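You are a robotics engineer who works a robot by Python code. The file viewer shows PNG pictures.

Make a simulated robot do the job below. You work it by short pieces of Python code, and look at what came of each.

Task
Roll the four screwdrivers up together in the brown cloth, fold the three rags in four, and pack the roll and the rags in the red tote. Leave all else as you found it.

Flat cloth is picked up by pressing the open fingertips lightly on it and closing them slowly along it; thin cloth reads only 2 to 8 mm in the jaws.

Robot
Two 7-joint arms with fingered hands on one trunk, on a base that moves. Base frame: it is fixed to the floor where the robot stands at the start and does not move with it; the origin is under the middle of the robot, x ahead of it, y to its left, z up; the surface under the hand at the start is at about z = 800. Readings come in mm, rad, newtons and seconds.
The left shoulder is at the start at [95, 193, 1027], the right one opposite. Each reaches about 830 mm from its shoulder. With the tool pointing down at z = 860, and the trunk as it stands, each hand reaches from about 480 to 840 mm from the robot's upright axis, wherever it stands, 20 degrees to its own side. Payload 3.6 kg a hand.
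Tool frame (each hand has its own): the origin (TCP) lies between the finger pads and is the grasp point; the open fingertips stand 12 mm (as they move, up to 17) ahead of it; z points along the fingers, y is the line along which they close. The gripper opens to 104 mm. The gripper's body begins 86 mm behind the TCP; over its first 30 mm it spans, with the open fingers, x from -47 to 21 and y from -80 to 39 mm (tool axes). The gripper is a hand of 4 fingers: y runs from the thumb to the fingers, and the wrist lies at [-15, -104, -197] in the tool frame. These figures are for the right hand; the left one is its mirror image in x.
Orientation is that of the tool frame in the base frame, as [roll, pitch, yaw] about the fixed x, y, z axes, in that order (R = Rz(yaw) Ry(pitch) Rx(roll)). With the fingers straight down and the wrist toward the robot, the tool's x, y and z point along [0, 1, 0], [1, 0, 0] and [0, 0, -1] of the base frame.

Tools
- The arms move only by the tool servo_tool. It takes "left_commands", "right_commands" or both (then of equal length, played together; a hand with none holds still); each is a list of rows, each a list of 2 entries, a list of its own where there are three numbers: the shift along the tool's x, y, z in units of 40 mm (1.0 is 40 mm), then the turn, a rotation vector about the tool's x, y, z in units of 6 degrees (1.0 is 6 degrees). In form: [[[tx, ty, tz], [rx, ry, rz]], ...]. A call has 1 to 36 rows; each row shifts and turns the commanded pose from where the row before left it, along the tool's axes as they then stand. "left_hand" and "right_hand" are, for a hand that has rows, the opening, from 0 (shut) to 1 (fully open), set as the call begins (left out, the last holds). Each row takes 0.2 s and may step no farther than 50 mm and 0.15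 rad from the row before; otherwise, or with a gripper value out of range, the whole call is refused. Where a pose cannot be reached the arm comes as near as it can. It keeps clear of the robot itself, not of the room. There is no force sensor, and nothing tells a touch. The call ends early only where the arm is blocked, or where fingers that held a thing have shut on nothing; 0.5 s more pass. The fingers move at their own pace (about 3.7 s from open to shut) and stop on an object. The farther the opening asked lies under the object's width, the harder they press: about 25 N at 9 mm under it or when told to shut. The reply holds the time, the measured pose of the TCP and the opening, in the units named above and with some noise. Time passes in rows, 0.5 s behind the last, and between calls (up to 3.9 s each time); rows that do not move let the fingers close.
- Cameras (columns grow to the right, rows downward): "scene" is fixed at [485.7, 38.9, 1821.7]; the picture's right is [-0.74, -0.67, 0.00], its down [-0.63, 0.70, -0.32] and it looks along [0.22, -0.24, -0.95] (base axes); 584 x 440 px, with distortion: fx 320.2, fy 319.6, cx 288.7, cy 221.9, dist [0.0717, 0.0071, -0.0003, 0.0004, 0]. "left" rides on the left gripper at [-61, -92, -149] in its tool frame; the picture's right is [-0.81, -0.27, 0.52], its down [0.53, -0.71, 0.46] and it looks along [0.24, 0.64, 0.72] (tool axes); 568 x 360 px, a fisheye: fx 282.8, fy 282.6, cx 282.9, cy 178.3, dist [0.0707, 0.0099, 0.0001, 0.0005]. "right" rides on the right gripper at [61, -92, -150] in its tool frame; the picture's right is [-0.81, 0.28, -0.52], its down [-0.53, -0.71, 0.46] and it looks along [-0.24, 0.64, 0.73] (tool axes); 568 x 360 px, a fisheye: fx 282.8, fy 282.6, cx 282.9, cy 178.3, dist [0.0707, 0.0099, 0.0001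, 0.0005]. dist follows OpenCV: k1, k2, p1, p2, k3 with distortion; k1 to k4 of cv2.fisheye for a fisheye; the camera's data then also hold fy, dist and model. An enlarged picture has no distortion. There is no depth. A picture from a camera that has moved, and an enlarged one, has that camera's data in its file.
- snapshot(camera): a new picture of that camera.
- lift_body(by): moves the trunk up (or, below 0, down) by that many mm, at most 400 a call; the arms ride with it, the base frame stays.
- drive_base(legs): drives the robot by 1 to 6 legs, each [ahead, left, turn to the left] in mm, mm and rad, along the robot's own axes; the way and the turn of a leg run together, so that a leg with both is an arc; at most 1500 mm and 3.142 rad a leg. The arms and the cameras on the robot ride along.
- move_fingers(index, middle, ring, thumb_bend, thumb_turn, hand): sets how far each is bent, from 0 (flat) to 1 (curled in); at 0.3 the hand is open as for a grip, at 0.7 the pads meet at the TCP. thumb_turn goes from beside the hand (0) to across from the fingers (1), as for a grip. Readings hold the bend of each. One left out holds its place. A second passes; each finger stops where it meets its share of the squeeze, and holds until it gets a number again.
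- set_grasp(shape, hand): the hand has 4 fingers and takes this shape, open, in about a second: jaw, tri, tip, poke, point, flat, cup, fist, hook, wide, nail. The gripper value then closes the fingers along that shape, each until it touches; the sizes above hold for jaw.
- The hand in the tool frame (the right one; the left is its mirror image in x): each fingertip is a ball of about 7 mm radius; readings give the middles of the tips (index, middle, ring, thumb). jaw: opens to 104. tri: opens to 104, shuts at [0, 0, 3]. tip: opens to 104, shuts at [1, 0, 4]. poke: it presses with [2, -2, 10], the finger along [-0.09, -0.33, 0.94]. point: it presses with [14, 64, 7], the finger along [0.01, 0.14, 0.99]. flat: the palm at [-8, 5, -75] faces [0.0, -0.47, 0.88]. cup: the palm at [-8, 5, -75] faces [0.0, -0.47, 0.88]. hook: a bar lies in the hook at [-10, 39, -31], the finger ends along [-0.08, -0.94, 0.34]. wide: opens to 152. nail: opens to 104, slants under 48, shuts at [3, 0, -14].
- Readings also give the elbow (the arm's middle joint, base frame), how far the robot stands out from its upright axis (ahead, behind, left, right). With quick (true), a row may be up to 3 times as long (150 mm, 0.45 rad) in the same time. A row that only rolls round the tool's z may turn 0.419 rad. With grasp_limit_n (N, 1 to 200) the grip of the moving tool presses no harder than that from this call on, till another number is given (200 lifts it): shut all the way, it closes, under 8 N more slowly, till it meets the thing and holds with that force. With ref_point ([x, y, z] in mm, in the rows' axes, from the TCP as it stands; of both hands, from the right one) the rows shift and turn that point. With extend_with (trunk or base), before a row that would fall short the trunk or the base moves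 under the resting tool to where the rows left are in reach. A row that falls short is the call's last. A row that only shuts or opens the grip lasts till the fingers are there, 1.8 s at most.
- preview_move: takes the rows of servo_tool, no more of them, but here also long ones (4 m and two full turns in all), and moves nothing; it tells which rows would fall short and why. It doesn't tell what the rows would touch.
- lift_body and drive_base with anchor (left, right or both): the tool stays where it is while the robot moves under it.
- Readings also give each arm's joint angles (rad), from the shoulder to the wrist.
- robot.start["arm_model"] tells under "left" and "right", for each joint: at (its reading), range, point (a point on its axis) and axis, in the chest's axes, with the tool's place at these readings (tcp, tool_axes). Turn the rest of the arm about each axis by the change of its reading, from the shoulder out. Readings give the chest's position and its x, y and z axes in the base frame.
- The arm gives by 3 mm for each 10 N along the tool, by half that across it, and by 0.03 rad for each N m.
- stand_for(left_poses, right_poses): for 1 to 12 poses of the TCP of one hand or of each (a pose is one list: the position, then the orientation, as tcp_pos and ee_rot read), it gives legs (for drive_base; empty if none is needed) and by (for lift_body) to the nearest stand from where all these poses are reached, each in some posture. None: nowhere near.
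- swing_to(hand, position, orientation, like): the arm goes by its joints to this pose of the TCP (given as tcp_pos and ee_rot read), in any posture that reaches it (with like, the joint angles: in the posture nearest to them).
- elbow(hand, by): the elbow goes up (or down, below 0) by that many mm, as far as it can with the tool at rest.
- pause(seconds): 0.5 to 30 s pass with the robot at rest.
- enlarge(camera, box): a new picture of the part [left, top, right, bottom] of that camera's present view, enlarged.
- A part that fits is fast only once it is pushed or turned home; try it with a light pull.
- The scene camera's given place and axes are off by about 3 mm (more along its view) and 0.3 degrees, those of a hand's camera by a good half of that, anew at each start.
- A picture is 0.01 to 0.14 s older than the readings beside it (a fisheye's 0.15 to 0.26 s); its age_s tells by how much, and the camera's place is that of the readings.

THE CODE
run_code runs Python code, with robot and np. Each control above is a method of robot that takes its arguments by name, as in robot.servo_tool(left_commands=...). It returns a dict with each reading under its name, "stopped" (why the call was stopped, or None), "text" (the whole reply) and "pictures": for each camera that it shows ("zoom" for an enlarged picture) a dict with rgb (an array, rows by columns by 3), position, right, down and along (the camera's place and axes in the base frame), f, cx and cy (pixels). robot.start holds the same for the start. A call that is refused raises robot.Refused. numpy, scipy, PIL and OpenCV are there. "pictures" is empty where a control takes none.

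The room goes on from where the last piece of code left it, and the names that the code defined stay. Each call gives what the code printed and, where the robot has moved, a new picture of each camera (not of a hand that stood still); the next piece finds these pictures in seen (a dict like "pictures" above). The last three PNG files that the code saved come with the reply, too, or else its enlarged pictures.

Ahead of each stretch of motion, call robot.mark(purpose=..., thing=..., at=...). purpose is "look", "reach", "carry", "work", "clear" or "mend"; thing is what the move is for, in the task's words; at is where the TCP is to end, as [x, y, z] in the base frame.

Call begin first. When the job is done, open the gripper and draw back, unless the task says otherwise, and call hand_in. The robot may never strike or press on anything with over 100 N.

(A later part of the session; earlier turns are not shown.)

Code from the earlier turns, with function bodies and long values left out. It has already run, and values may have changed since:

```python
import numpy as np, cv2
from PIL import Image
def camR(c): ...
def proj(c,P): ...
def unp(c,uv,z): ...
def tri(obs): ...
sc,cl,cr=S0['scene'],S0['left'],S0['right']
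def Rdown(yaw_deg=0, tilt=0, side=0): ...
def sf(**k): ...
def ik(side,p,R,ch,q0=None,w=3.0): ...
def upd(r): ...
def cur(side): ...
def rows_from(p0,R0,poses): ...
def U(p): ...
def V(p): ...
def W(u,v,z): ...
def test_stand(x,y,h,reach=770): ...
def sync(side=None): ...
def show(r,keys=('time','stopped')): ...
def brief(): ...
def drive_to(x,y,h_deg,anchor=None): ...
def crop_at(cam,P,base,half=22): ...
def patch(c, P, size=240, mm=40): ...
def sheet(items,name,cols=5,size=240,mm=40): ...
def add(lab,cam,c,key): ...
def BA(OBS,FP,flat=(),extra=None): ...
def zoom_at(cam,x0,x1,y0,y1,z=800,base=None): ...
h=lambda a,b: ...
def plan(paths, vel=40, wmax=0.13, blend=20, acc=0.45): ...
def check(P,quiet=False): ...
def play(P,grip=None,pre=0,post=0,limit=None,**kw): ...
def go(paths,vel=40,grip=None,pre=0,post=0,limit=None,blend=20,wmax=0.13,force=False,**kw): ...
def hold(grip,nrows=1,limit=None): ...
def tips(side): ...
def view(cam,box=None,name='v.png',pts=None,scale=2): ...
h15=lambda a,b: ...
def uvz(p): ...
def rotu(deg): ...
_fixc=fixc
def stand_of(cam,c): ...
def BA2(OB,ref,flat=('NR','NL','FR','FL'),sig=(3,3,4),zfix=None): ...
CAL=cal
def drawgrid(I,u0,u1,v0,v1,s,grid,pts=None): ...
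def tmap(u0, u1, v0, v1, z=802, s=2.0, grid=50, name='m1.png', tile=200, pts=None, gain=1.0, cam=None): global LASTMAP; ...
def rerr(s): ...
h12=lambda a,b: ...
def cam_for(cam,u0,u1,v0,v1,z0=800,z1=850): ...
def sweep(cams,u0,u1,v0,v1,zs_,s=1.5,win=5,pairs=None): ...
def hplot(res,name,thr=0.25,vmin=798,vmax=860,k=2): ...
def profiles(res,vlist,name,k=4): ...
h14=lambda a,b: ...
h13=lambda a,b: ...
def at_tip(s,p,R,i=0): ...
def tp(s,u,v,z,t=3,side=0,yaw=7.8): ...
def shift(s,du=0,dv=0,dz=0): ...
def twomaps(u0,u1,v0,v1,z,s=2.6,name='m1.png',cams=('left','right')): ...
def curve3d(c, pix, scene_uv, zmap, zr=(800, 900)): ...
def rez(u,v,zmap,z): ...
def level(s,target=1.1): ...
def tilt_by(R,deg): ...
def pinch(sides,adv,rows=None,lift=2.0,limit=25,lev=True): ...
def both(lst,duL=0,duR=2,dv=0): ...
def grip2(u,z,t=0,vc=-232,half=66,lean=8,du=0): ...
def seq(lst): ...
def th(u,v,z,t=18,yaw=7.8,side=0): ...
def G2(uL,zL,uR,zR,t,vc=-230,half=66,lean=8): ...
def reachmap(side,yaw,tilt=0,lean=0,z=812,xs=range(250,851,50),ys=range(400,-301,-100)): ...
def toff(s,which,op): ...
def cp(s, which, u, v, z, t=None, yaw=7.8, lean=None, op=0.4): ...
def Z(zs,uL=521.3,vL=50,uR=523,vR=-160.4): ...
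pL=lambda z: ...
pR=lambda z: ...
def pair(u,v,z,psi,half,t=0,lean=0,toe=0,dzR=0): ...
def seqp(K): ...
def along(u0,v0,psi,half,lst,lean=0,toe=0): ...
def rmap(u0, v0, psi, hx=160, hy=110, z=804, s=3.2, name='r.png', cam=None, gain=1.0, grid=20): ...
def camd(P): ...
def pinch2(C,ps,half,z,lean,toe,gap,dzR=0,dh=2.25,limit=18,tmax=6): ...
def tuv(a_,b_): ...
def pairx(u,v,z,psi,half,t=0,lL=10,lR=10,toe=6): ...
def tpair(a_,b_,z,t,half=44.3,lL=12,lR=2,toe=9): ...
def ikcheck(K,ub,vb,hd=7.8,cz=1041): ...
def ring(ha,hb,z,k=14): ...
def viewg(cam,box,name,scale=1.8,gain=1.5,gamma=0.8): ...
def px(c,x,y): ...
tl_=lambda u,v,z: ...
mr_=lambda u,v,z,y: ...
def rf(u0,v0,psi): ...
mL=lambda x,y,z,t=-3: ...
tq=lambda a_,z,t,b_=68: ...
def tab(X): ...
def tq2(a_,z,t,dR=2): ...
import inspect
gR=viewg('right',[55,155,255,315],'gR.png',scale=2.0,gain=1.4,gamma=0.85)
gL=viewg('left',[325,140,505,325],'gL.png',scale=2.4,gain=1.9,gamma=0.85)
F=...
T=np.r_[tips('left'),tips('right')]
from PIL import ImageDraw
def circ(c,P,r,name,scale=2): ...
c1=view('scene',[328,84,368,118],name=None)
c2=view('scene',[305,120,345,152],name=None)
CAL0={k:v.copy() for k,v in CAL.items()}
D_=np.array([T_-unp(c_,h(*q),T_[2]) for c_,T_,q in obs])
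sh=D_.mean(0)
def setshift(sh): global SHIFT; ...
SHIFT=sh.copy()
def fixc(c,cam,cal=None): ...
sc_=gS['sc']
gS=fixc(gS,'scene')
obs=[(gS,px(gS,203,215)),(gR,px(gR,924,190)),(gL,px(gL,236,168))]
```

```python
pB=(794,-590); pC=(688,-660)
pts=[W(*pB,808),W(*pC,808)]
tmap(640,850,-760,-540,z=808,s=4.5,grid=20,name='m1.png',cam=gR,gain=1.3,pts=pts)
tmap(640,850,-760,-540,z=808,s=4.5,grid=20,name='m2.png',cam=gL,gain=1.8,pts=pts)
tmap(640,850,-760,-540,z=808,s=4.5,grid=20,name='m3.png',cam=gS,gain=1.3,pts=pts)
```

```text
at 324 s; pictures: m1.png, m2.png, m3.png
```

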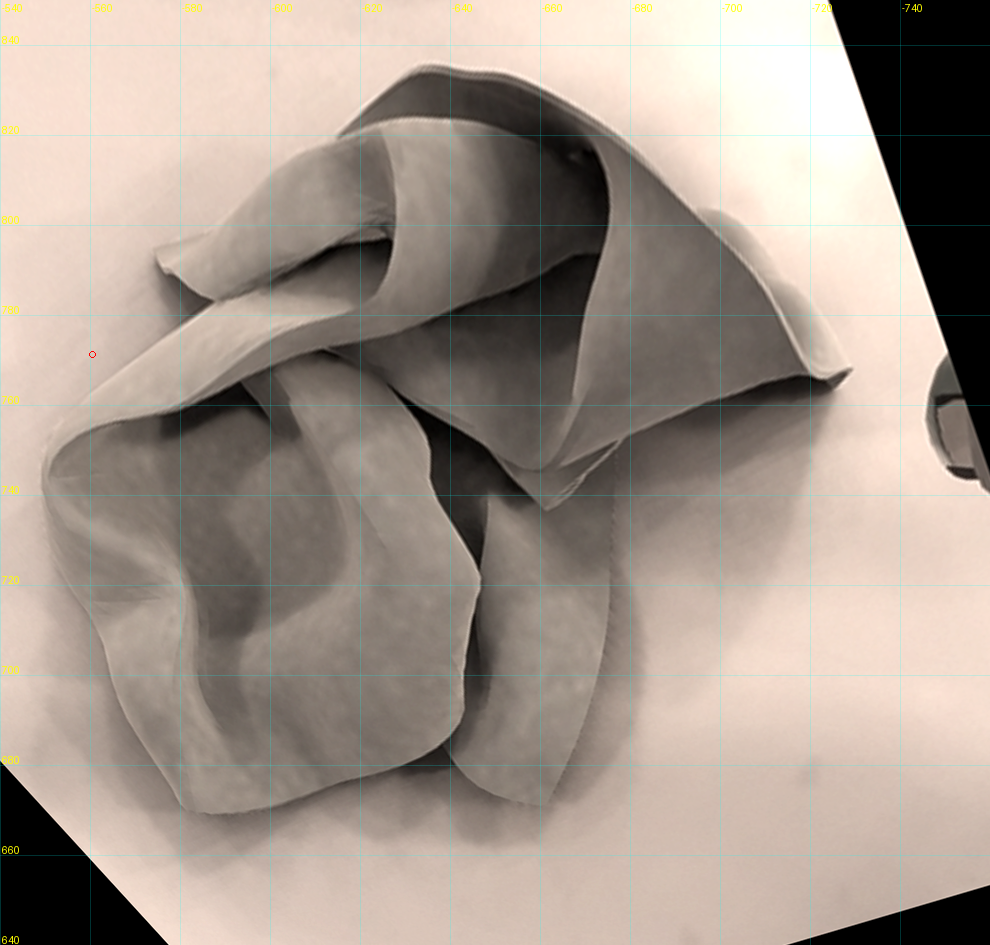

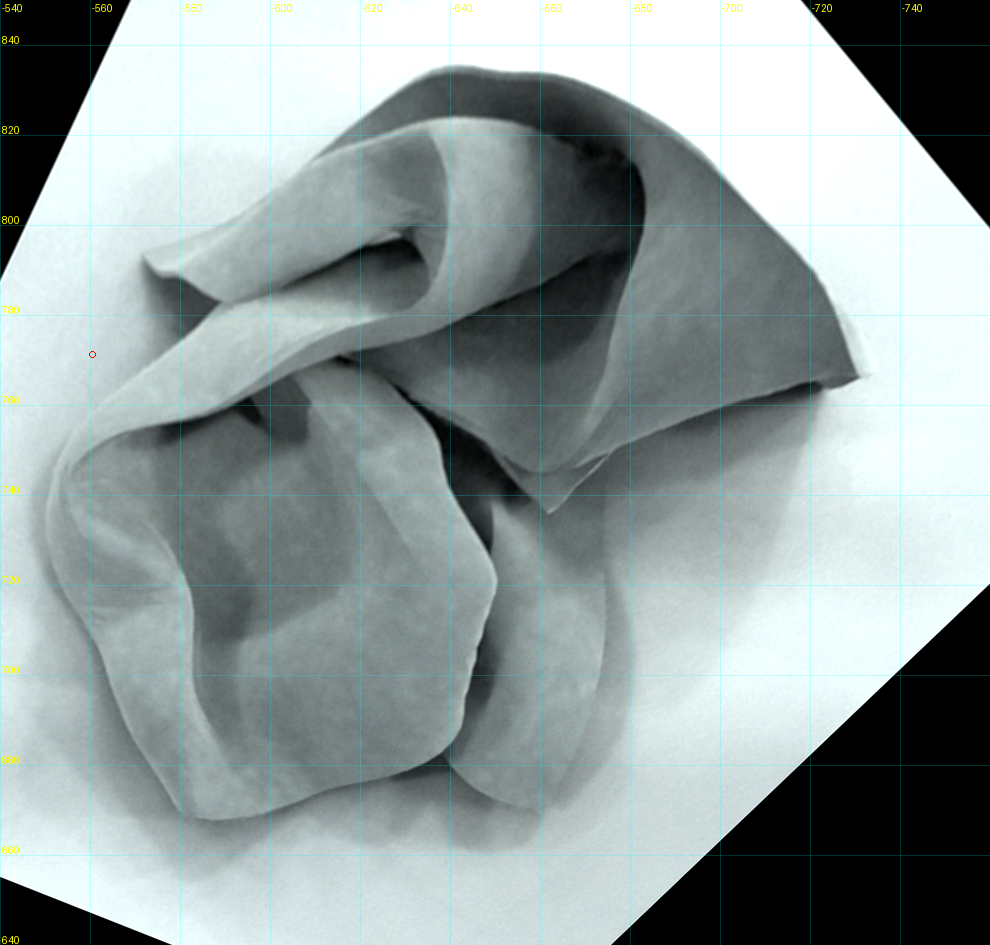

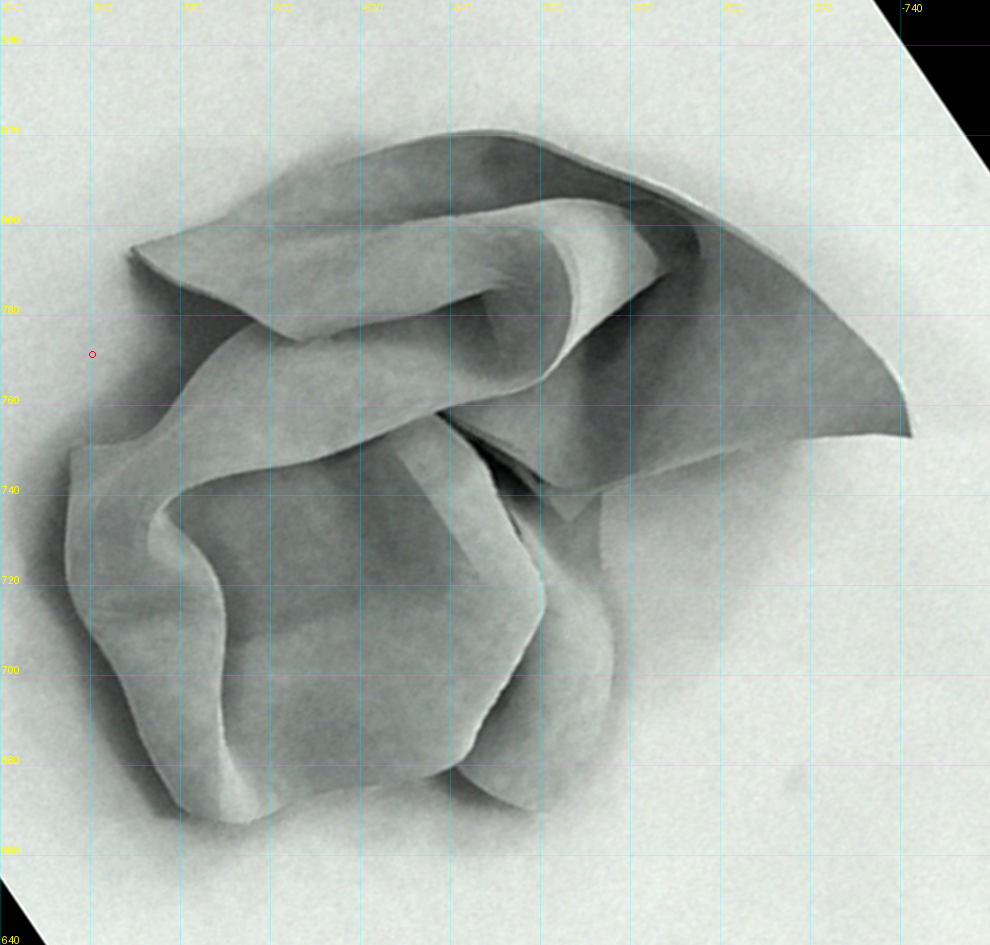

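```python
def TB(u,v,z,psi=-58,t=10,lean=9): return cp('left','t',u,v,z,t=t,yaw=7.8+psi,lean=lean,op=0.85)
def TCc(u,v,z,psi=-52,t=10,lean=8): return cp('right','t',u,v,z,t=t,yaw=7.8+psi,lean=lean,op=0.85)
pB=(793,-586); pC=(687,-662)
paths={'left':[TB(785,-575,885,-50),TB(*pB,850),TB(*pB,807.5)],'right':[TCc(680,-668,885,-45),TCc(*pC,850),TCc(*pC,807.5)]}
P=plan(paths,[40,30,12]); check(P); print(camd(P))
for s in P:
    p,R=P[s][-1]; print(s,uvz(p),[uvz(p+R@toff(s,w,0.85)) for w in 'imt'],'cam',uvz(p+R@np.array([61*(1 if s=='right' else -1),-92,-150])),'wrist',uvz(p+R@np.array([-15*(1 if s=='right' else -1),-104,-197])))
```

```text
13 rows: left hand would fall short: row 7, 8, 9 (row 7: the arm is stretched; short by 8.0 mm and 0.052 rad; no clear posture reaches the last pose from here; it does with the base 100.0 mm ahead and 0.0 to the left; with extend_with the robot looks for a place from which the rows are in reach)
[54, 52, 51, 51, 54, 60, 66, 66, 63, 62, 62, 62, 62]
left [ 819.8 -628.2  818.8] [array([ 841.3, -674.7,  825.5]), array([ 855.7, -666.5,  821.7]), array([ 793. , -586. ,  807.5])] cam [ 726.1 -547.6  958.1] wrist [ 786.6 -488.8  990.1]
right [ 717.5 -701.6  818.8] [array([ 753.8, -737.7,  825.4]), array([ 741.1, -748.5,  821.9]), array([ 687. , -662. ,  807.5])] cam [ 676.1 -584.4  957.5] wrist [ 600.5 -620.5  990.8]
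at 324 s; pictures: scene
```

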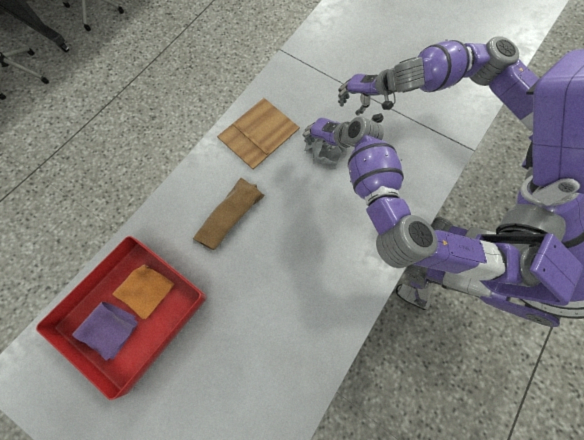

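```python
for psL,tL,lL,psR,lR in [(-35,13,6,-50,10),(-28,13,6,-50,12),(-22,13,7,-50,12)]:
    paths={'left':[TB(780,-570,885,psL+5,tL,lL),TB(*pB,850,psL,tL,lL),TB(*pB,807.5,psL,tL,lL)],'right':[TCc(680,-672,885,psR+7,10,lR),TCc(*pC,850,psR,10,lR),TCc(*pC,807.5,psR,10,lR)]}
    P=plan(paths,[40,30,12]); check(P); print(camd(P))
    for s in P:
        p,R=P[s][-1]; print(s,uvz(p),[uvz(p+R@toff(s,w,0.85)) for w in 'imt'],'cam',uvz(p+R@np.array([61*(1 if s=='right' else -1),-92,-150])),'wrist',uvz(p+R@np.array([-15*(1 if s=='right' else -1),-104,-197])))
```

```text
12 rows: every row is in reach
[53, 48, 44, 43, 44, 47, 44, 39, 39, 39, 39, 39]
left [ 833.6 -614.1  821.4] [array([ 871.3, -648.2,  830.5]), array([ 881.5, -634.8,  827.6]), array([ 793. , -586. ,  807.5])] cam [ 705.7 -579.4  952.3] wrist [ 735.1 -501.8  987.4]
right [ 718.8 -700.6  818.8] [array([ 756.4, -735.3,  825.6]), array([ 744.2, -746.5,  821.6]), array([ 687. , -662. ,  807.5])] cam [ 669.  -588.2  958.7] wrist [ 594.1 -628.1  989.3]
12 rows: every row is in reach
[53, 47, 44, 43, 45, 48, 46, 43, 42, 42, 42, 42]
left [ 836.7 -608.9  821.4] [array([ 878.3, -638.2,  830.5]), array([ 886.7, -623.7,  827.6]), array([ 793. , -586. ,  807.5])] cam [ 705.5 -590.1  952.3] wrist [ 725.3 -509.5  987.4]
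right [ 718.7 -700.6  818.8] [array([ 756.4, -735.3,  825.8]), array([ 744.3, -746.5,  821.2]), array([ 687. , -662. ,  807.5])] cam [ 664.5 -591.7  959.8] wrist [ 589.1 -632.7  987.4]
12 rows: every row is in reach
[53, 46, 43, 42, 44, 47, 46, 44, 44, 44, 44, 44]
left [ 838.9 -604.2  821.4] [array([ 883.2, -629. ,  830.6]), array([ 890.2, -613.7,  827.4]), array([ 793. , -586. ,  807.5])] cam [ 707.3 -596.6  953. ] wrist [ 719.1 -513.8  986.8]
right [ 718.7 -700.6  818.8] [array([ 756.4, -735.3,  825.8]), array([ 744.3, -746.5,  821.2]), array([ 687. , -662. ,  807.5])] cam [ 664.5 -591.7  959.8] wrist [ 589.1 -632.7  987.4]
at 324 s; pictures: scene
```

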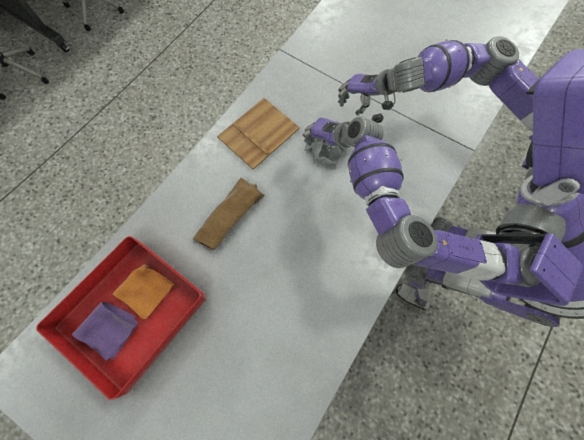

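```python
psL,tL,lL,psR,lR=-30,13,8,-50,12
paths={'left':[TB(780,-570,885,psL+5,tL,lL),TB(*pB,850,psL,tL,lL),TB(*pB,807.5,psL,tL,lL)],'right':[TCc(680,-672,885,psR+7,10,lR),TCc(*pC,850,psR,10,lR),TCc(*pC,807.5,psR,10,lR)]}
print(camd(plan(paths,[40,30,12])))
robot.mark(purpose='reach',thing='grey rag',at=[float(x) for x in paths['right'][-1][0]])
r=go(paths,[40,30,12],grip={'left':0.85,'right':0.85}); brief()
for s in('left','right'): print(s,[uvz(t_) for t_ in tips(s)],rerr(s))
```

```text
[53, 49, 47, 47, 49, 53, 51, 46, 45, 45, 45, 45]
12 rows: every row is in reach
left p [ 910.5 -492.3  824. ] uv 835.3 -611.3 err [-0.5 -1.   2.6] rot 0.3 gap 88.7 q [2.119, 0.176, -1.491, 0.503, 1.885, -0.721, -0.365] el [505.0, -375.0, 1004.0]
right p [ 806.5 -597.   820.4] uv 718.0 -700.9 err [-0.7 -0.4  1.6] rot 0.36 gap 88.7 q [2.089, 0.209, -1.527, 1.379, 0.628, -1.754, 2.025] el [567.0, -818.0, 993.0]
t 326.4 base [133.8, -648.1, 0.147] chest [211.4, -638.1, 1040.6]
left [array([ 876.9, -642.7,  832.4]), array([ 885.1, -627.6,  829.1]), array([ 894.5, -613.1,  831.1]), array([ 790.7, -586.6,  809. ])] ([0.05, -0.11, -0.27], [-0.5, -1.0, 2.6])
right [array([ 754.8, -736.4,  826.3]), array([ 742.9, -746.3,  822.9]), array([ 731.5, -757.3,  823.6]), array([ 686.3, -661.9,  808.4])] ([0.17, 0.17, 0.27], [-0.7, -0.4, 1.6])
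at 326 s; pictures: scene, right, left
```

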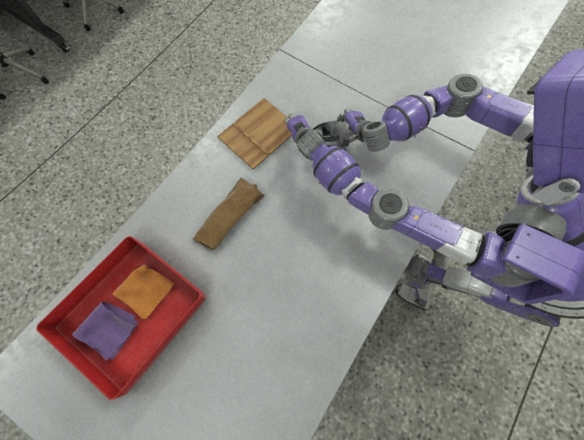

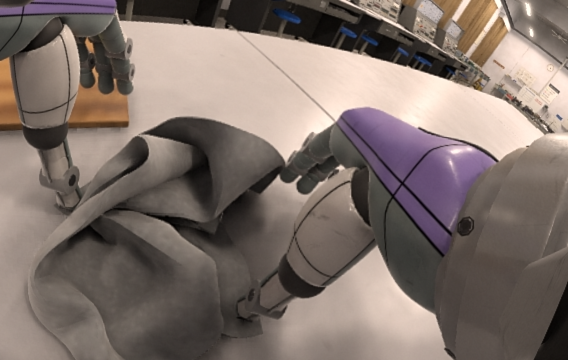

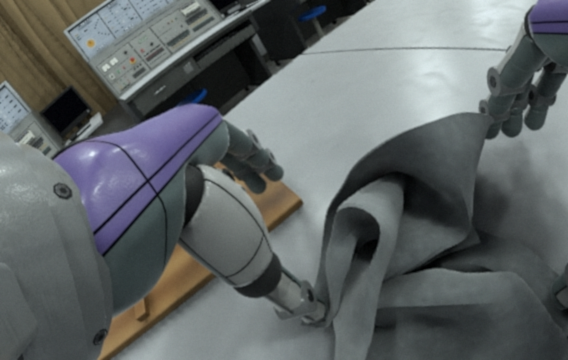

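```python
a1=viewg('right',[20,150,140,260],'a1.png',scale=1.5,gain=1.6,gamma=0.75)
a2=viewg('left',[260,240,390,358],'a2.png',scale=1.5,gain=2.0,gamma=0.75)
a3=viewg('right',[180,240,320,358],'a3.png',scale=1.5,gain=1.6,gamma=0.75)
```

```text
at 327 s; pictures: a1.png, a2.png, a3.png
```

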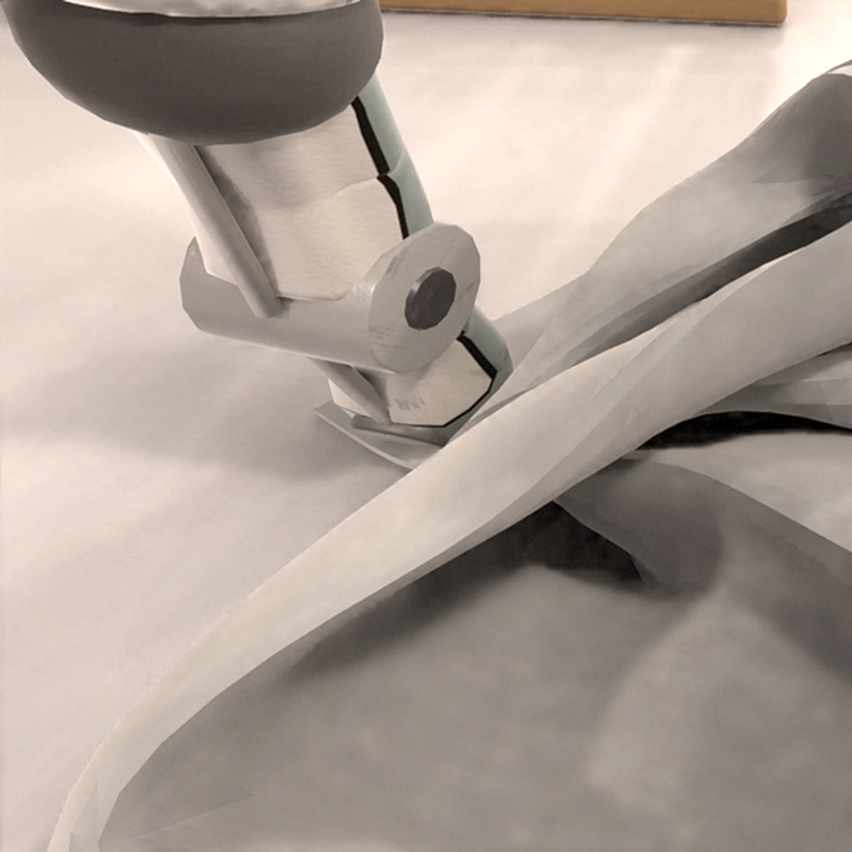

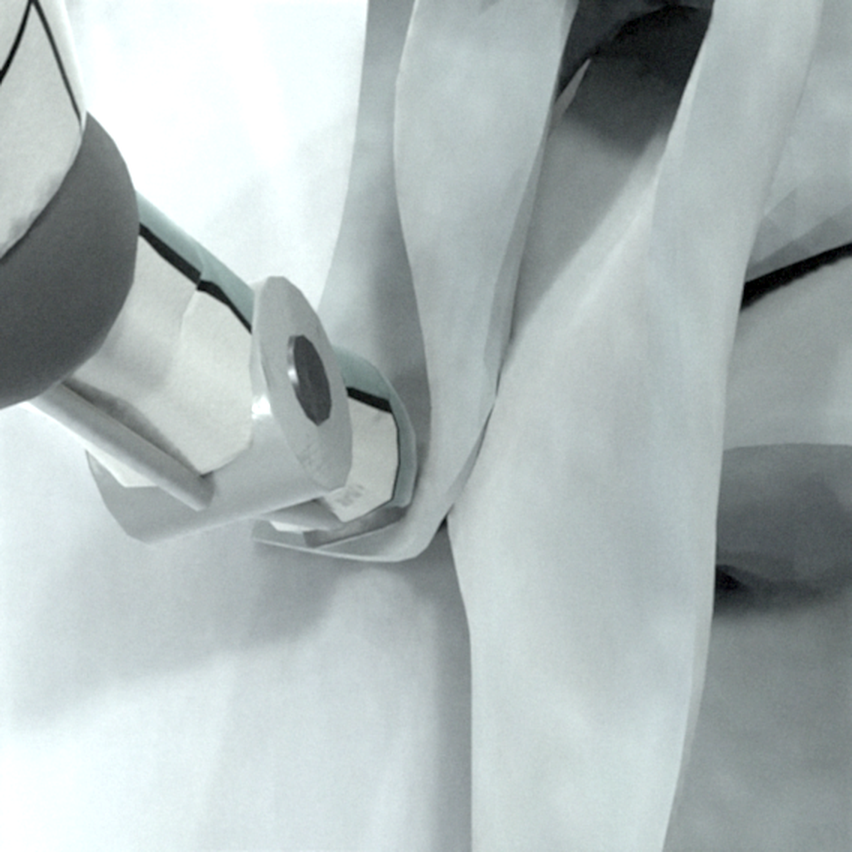

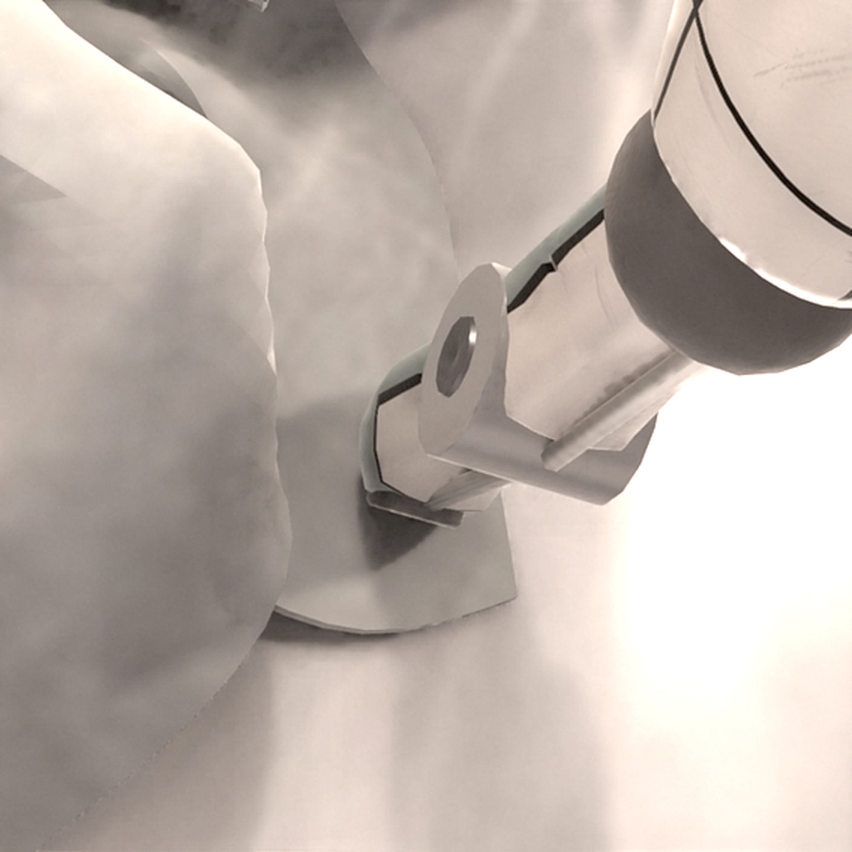

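```python
paths={'left':[TB(775,-552,807.5,psL,12,6)],'right':[TCc(612,-712,807.5,-40,9,8)]}
robot.mark(purpose='work',thing='grey rag',at=[float(x) for x in paths['right'][-1][0]])
r=go(paths,16); brief()
for s in('left','right'): print(s,uvz(tips(s)[3]),rerr(s))
a1=view('right',name='a1.png'); a2=view('left',name='a2.png'); a3=view('scene',[280,95,400,200],name='a3.png')
```

```text
6 rows: every row is in reach
left p [ 888.9 -461.1  822.9] uv 818.1 -577.5 err [ 0.2 -0.9  2.3] rot 0.25 gap 88.7 q [2.161, 0.354, -1.623, 0.784, 1.852, -0.663, -0.213] el [488.0, -321.0, 1014.0]
right p [ 745.5 -649.6  819.5] uv 650.4 -744.8 err [ 0.3 -0.2  1.5] rot 0.33 gap 87.0 q [2.086, 0.473, -1.538, 1.822, 0.674, -1.81, 1.993] el [558.0, -900.0, 995.0]
t 328.7 base [133.8, -648.0, 0.147] chest [211.5, -637.9, 1041.2]
left [ 773.6 -552.3  809.3] ([0.23, -0.09, 0.01], [0.2, -0.9, 2.3])
right [ 612.2 -711.9  808.2] ([-0.02, 0.26, 0.2], [0.3, -0.2, 1.5])
at 329 s; pictures: scene, right, left, a1.png, a2.png, a3.png
```

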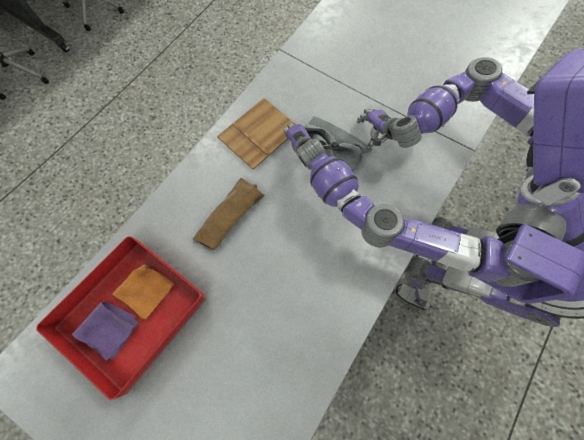

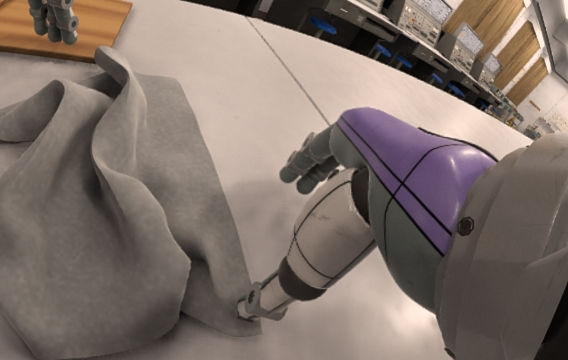

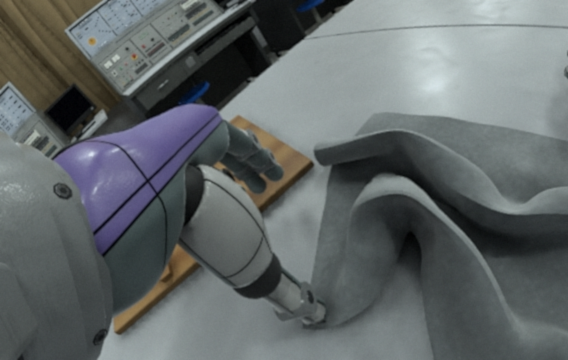

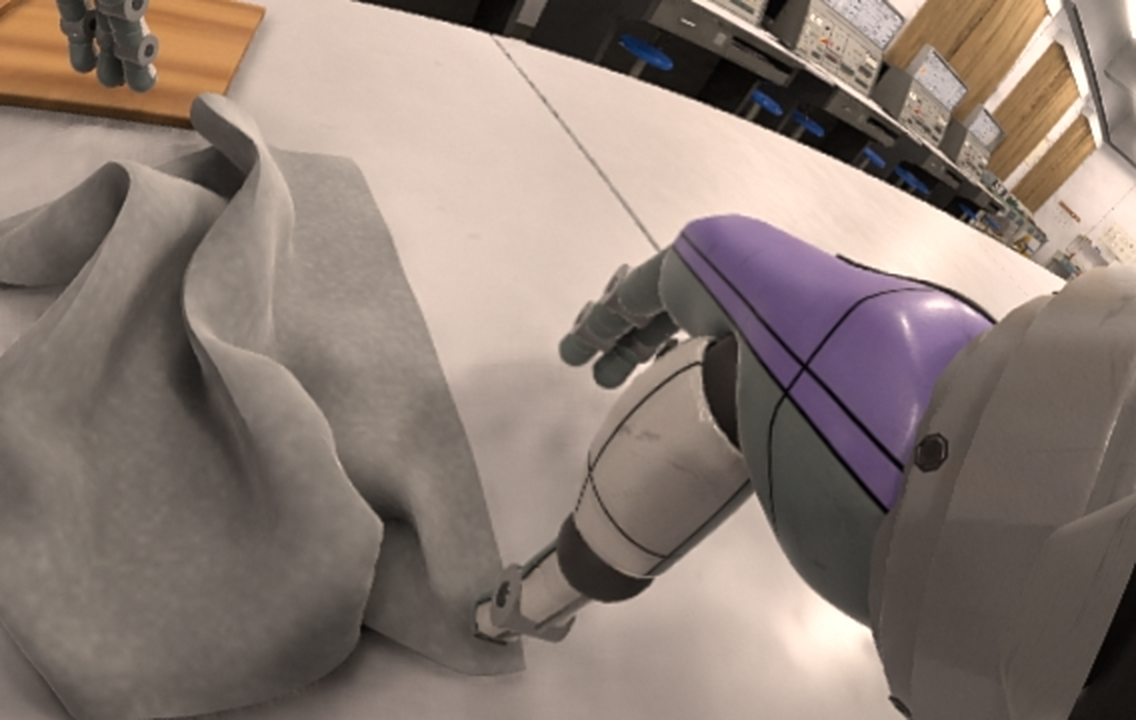

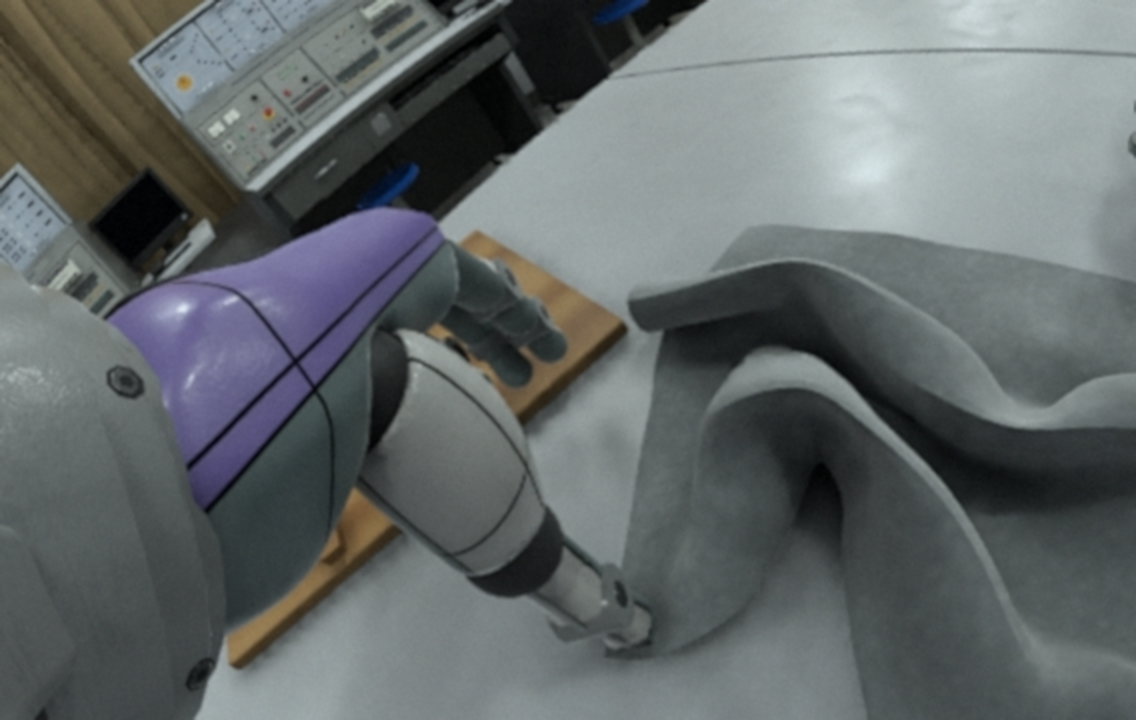

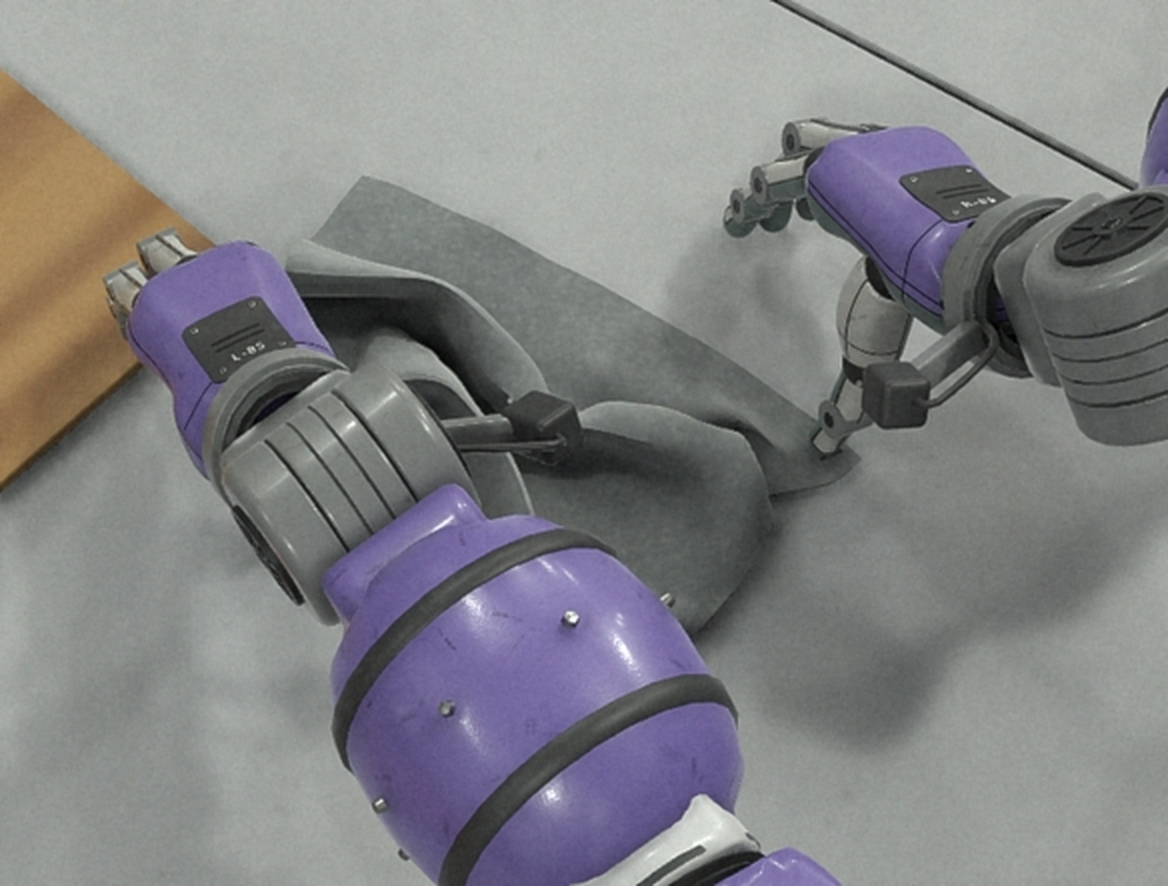

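```python
paths={'left':[TB(768,-532,807.5,-25,11,4)],'right':[TCc(540,-770,807.3,-25,8,4)]}
robot.mark(purpose='work',thing='grey rag',at=[float(x) for x in paths['right'][-1][0]])
r=go(paths,16); brief()
for s in('left','right'): print(s,uvz(tips(s)[3]),rerr(s))
a1=view('right',name='a1.png'); a2=view('left',name='a2.png'); tmap(480,900,-860,-460,z=803,s=2.4,name='m1.png',gain=1.2)
```

```text
6 rows: every row is in reach
left p [ 880.3 -438.6  821.8] uv 812.6 -554.0 err [-0.4 -1.2  2.1] rot 0.24 gap 86.7 q [2.218, 0.435, -1.737, 0.935, 1.71, -0.609, 0.049] el [477.0, -298.0, 1027.0]
right p [ 687.2 -704.4  818.7] uv 585.2 -791.1 err [-0.4  0.2  1.8] rot 0.25 gap 87.6 q [2.105, 0.756, -1.564, 2.187, 0.7, -1.721, 1.838] el [527.0, -982.0, 1003.0]
t 330.7 base [133.8, -648.0, 0.147] chest [211.7, -637.9, 1040.3]
left [ 767.1 -532.9  809.3] ([0.22, -0.09, -0.0], [-0.4, -1.2, 2.1])
right [ 539.4 -769.5  808.3] ([0.07, 0.21, 0.11], [-0.4, 0.2, 1.8])
at 331 s; pictures: scene, right, left, a1.png, a2.png, m1.png
```

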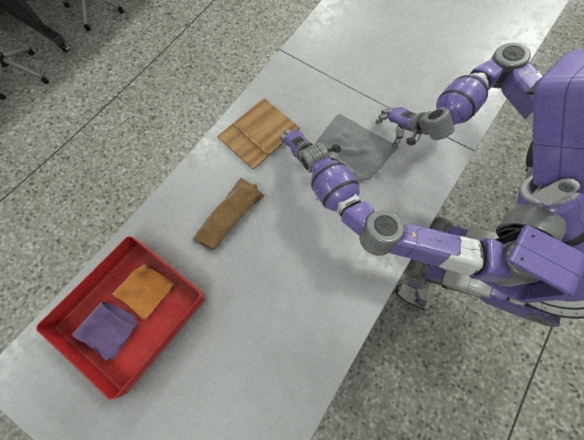

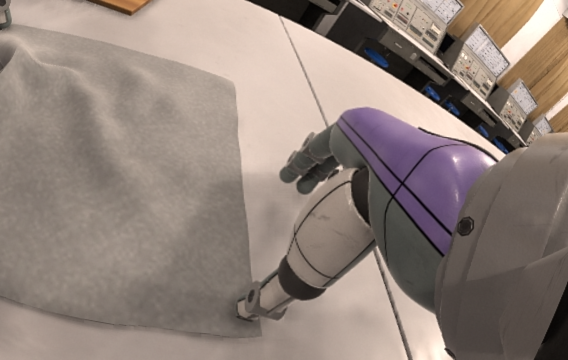

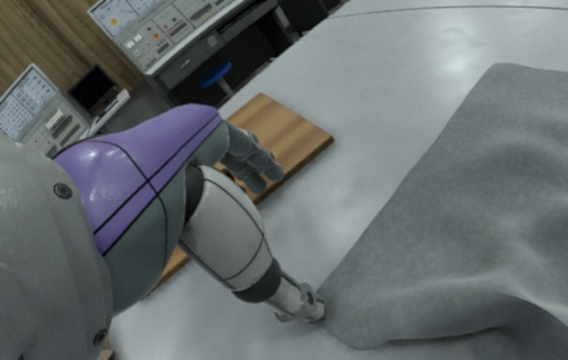

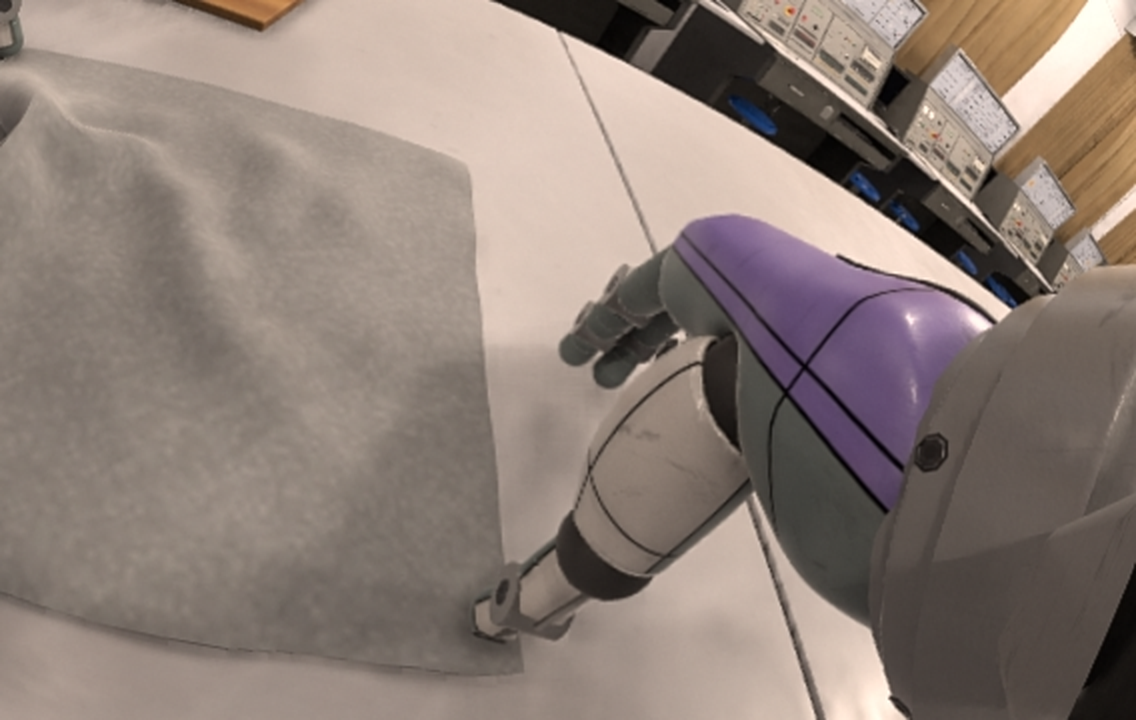

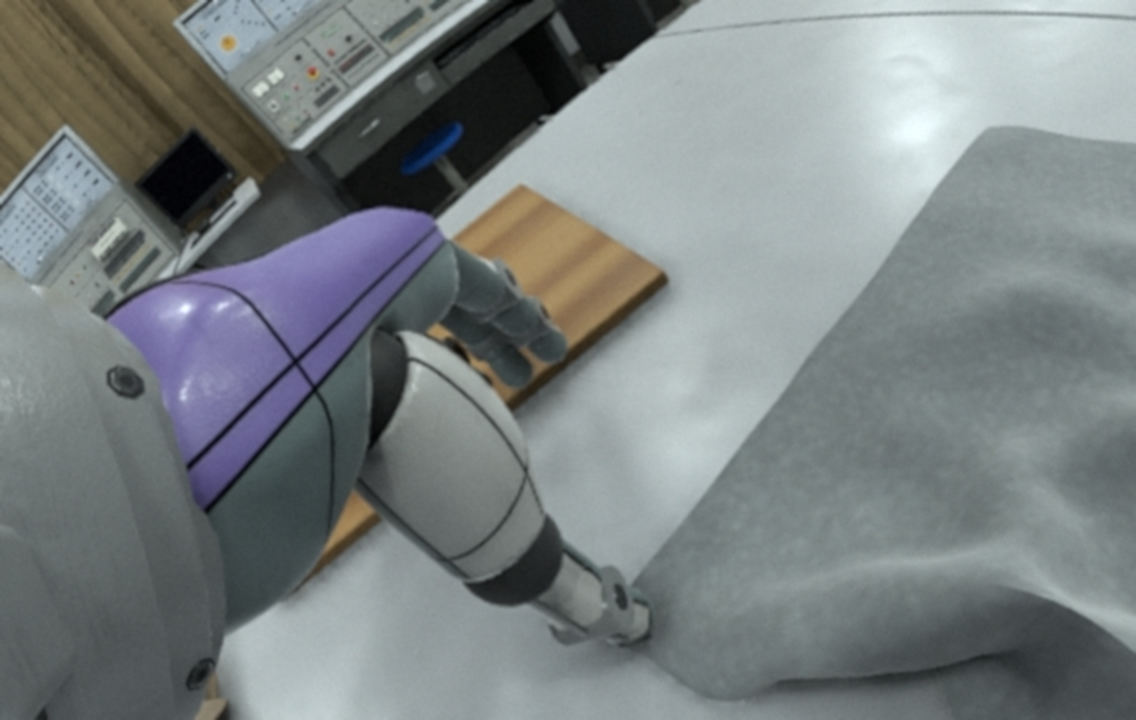

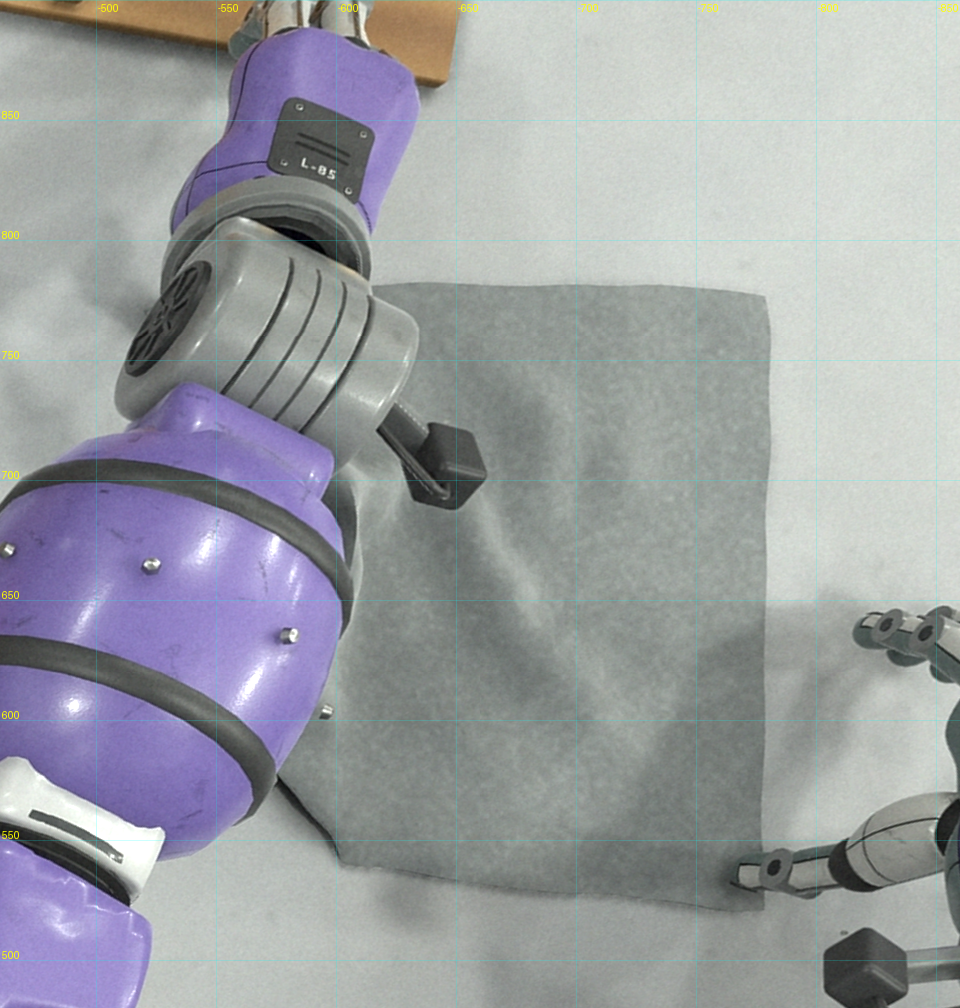

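```python
cR=view('right',name=None); cL=view('left',name=None)
I1=tmap(500,820,-720,-480,z=803,s=2.4,name=None,cam=cR,gain=1.3); I2=tmap(500,820,-720,-480,z=803,s=2.4,name=None,cam=cL,gain=1.6)
I=Image.new('RGB',(I1.width*2,I1.height)); I.paste(I1,(0,0)); I.paste(I2,(I1.width,0)); I.save('m1.png')
a1=viewg('right',[0,0,130,130],'a1.png',scale=1.6,gain=1.5,gamma=0.8)
a2=viewg('left',[400,230,568,360],'a2.png',scale=1.6,gain=1.9,gamma=0.8)
```

```text
at 331 s; pictures: m1.png, a1.png, a2.png
```

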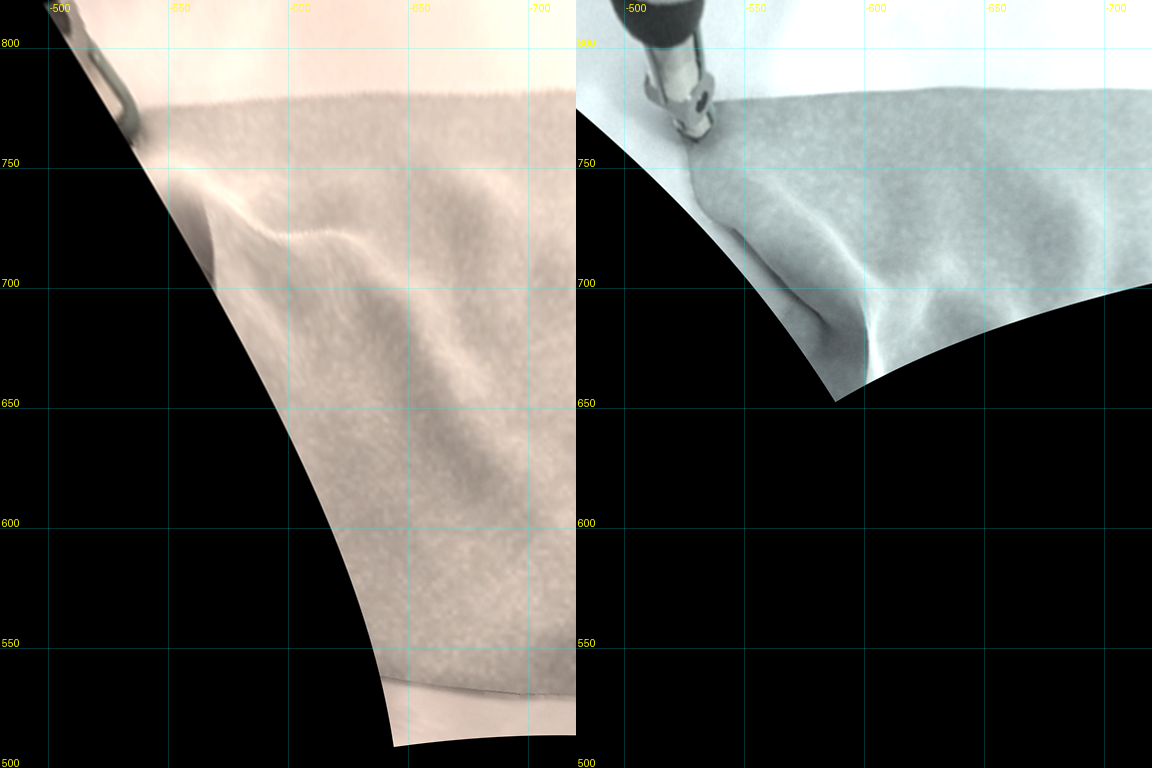

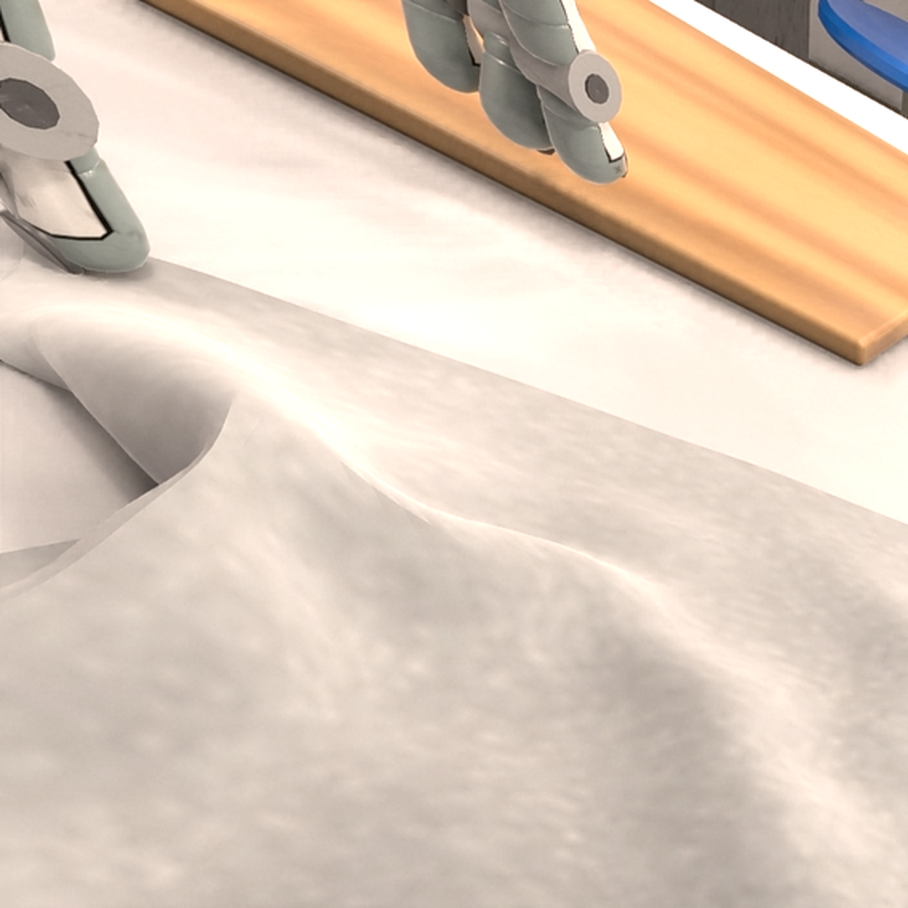

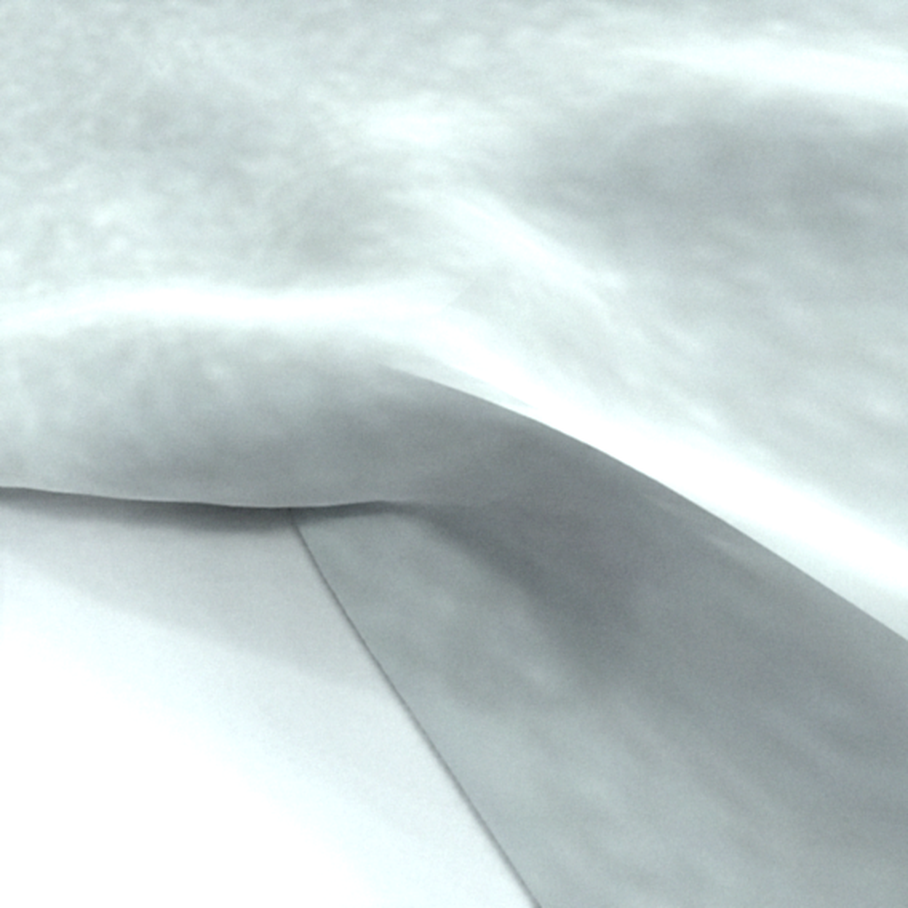

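```python
pL=(W(560,-470,890),Rdown(7.8-15,6,-3))
paths={'left':[TB(762,-528,845,-25,11,4),(W(730,-505,890),Rdown(7.8-22,9,-4)),pL]}
robot.mark(purpose='reach',thing='grey rag',at=[float(x) for x in pL[0]])
r=go(paths,[20,40,40],blend=30); brief()
tmap(480,820,-820,-460,z=803,s=2.8,name='m1.png',gain=1.25)
gL=viewg('left',[290,120,568,360],'a2.png',scale=2,gain=1.7,gamma=0.85)
```

```text
11 rows: every row is in reach
left p [ 618.6 -389.9  890.6] uv 560.0 -470.2 err [-0.  -0.2  0.6] rot 0.22 gap 87.3 q [2.639, 1.196, -1.901, 2.234, 1.192, -0.981, 0.937] el [290.0, -149.0, 1080.0]
right p [ 686.8 -704.9  818.3] uv 584.8 -791.6 err [-0.8 -0.3  1.4] rot 0.22 gap 87.0 q [2.103, 0.757, -1.567, 2.187, 0.7, -1.719, 1.836] el [526.0, -982.0, 1004.0]
t 333.3 base [133.8, -648.1, 0.147] chest [211.6, -637.9, 1041.4]
at 333 s; pictures: scene, left, m1.png, a2.png
```

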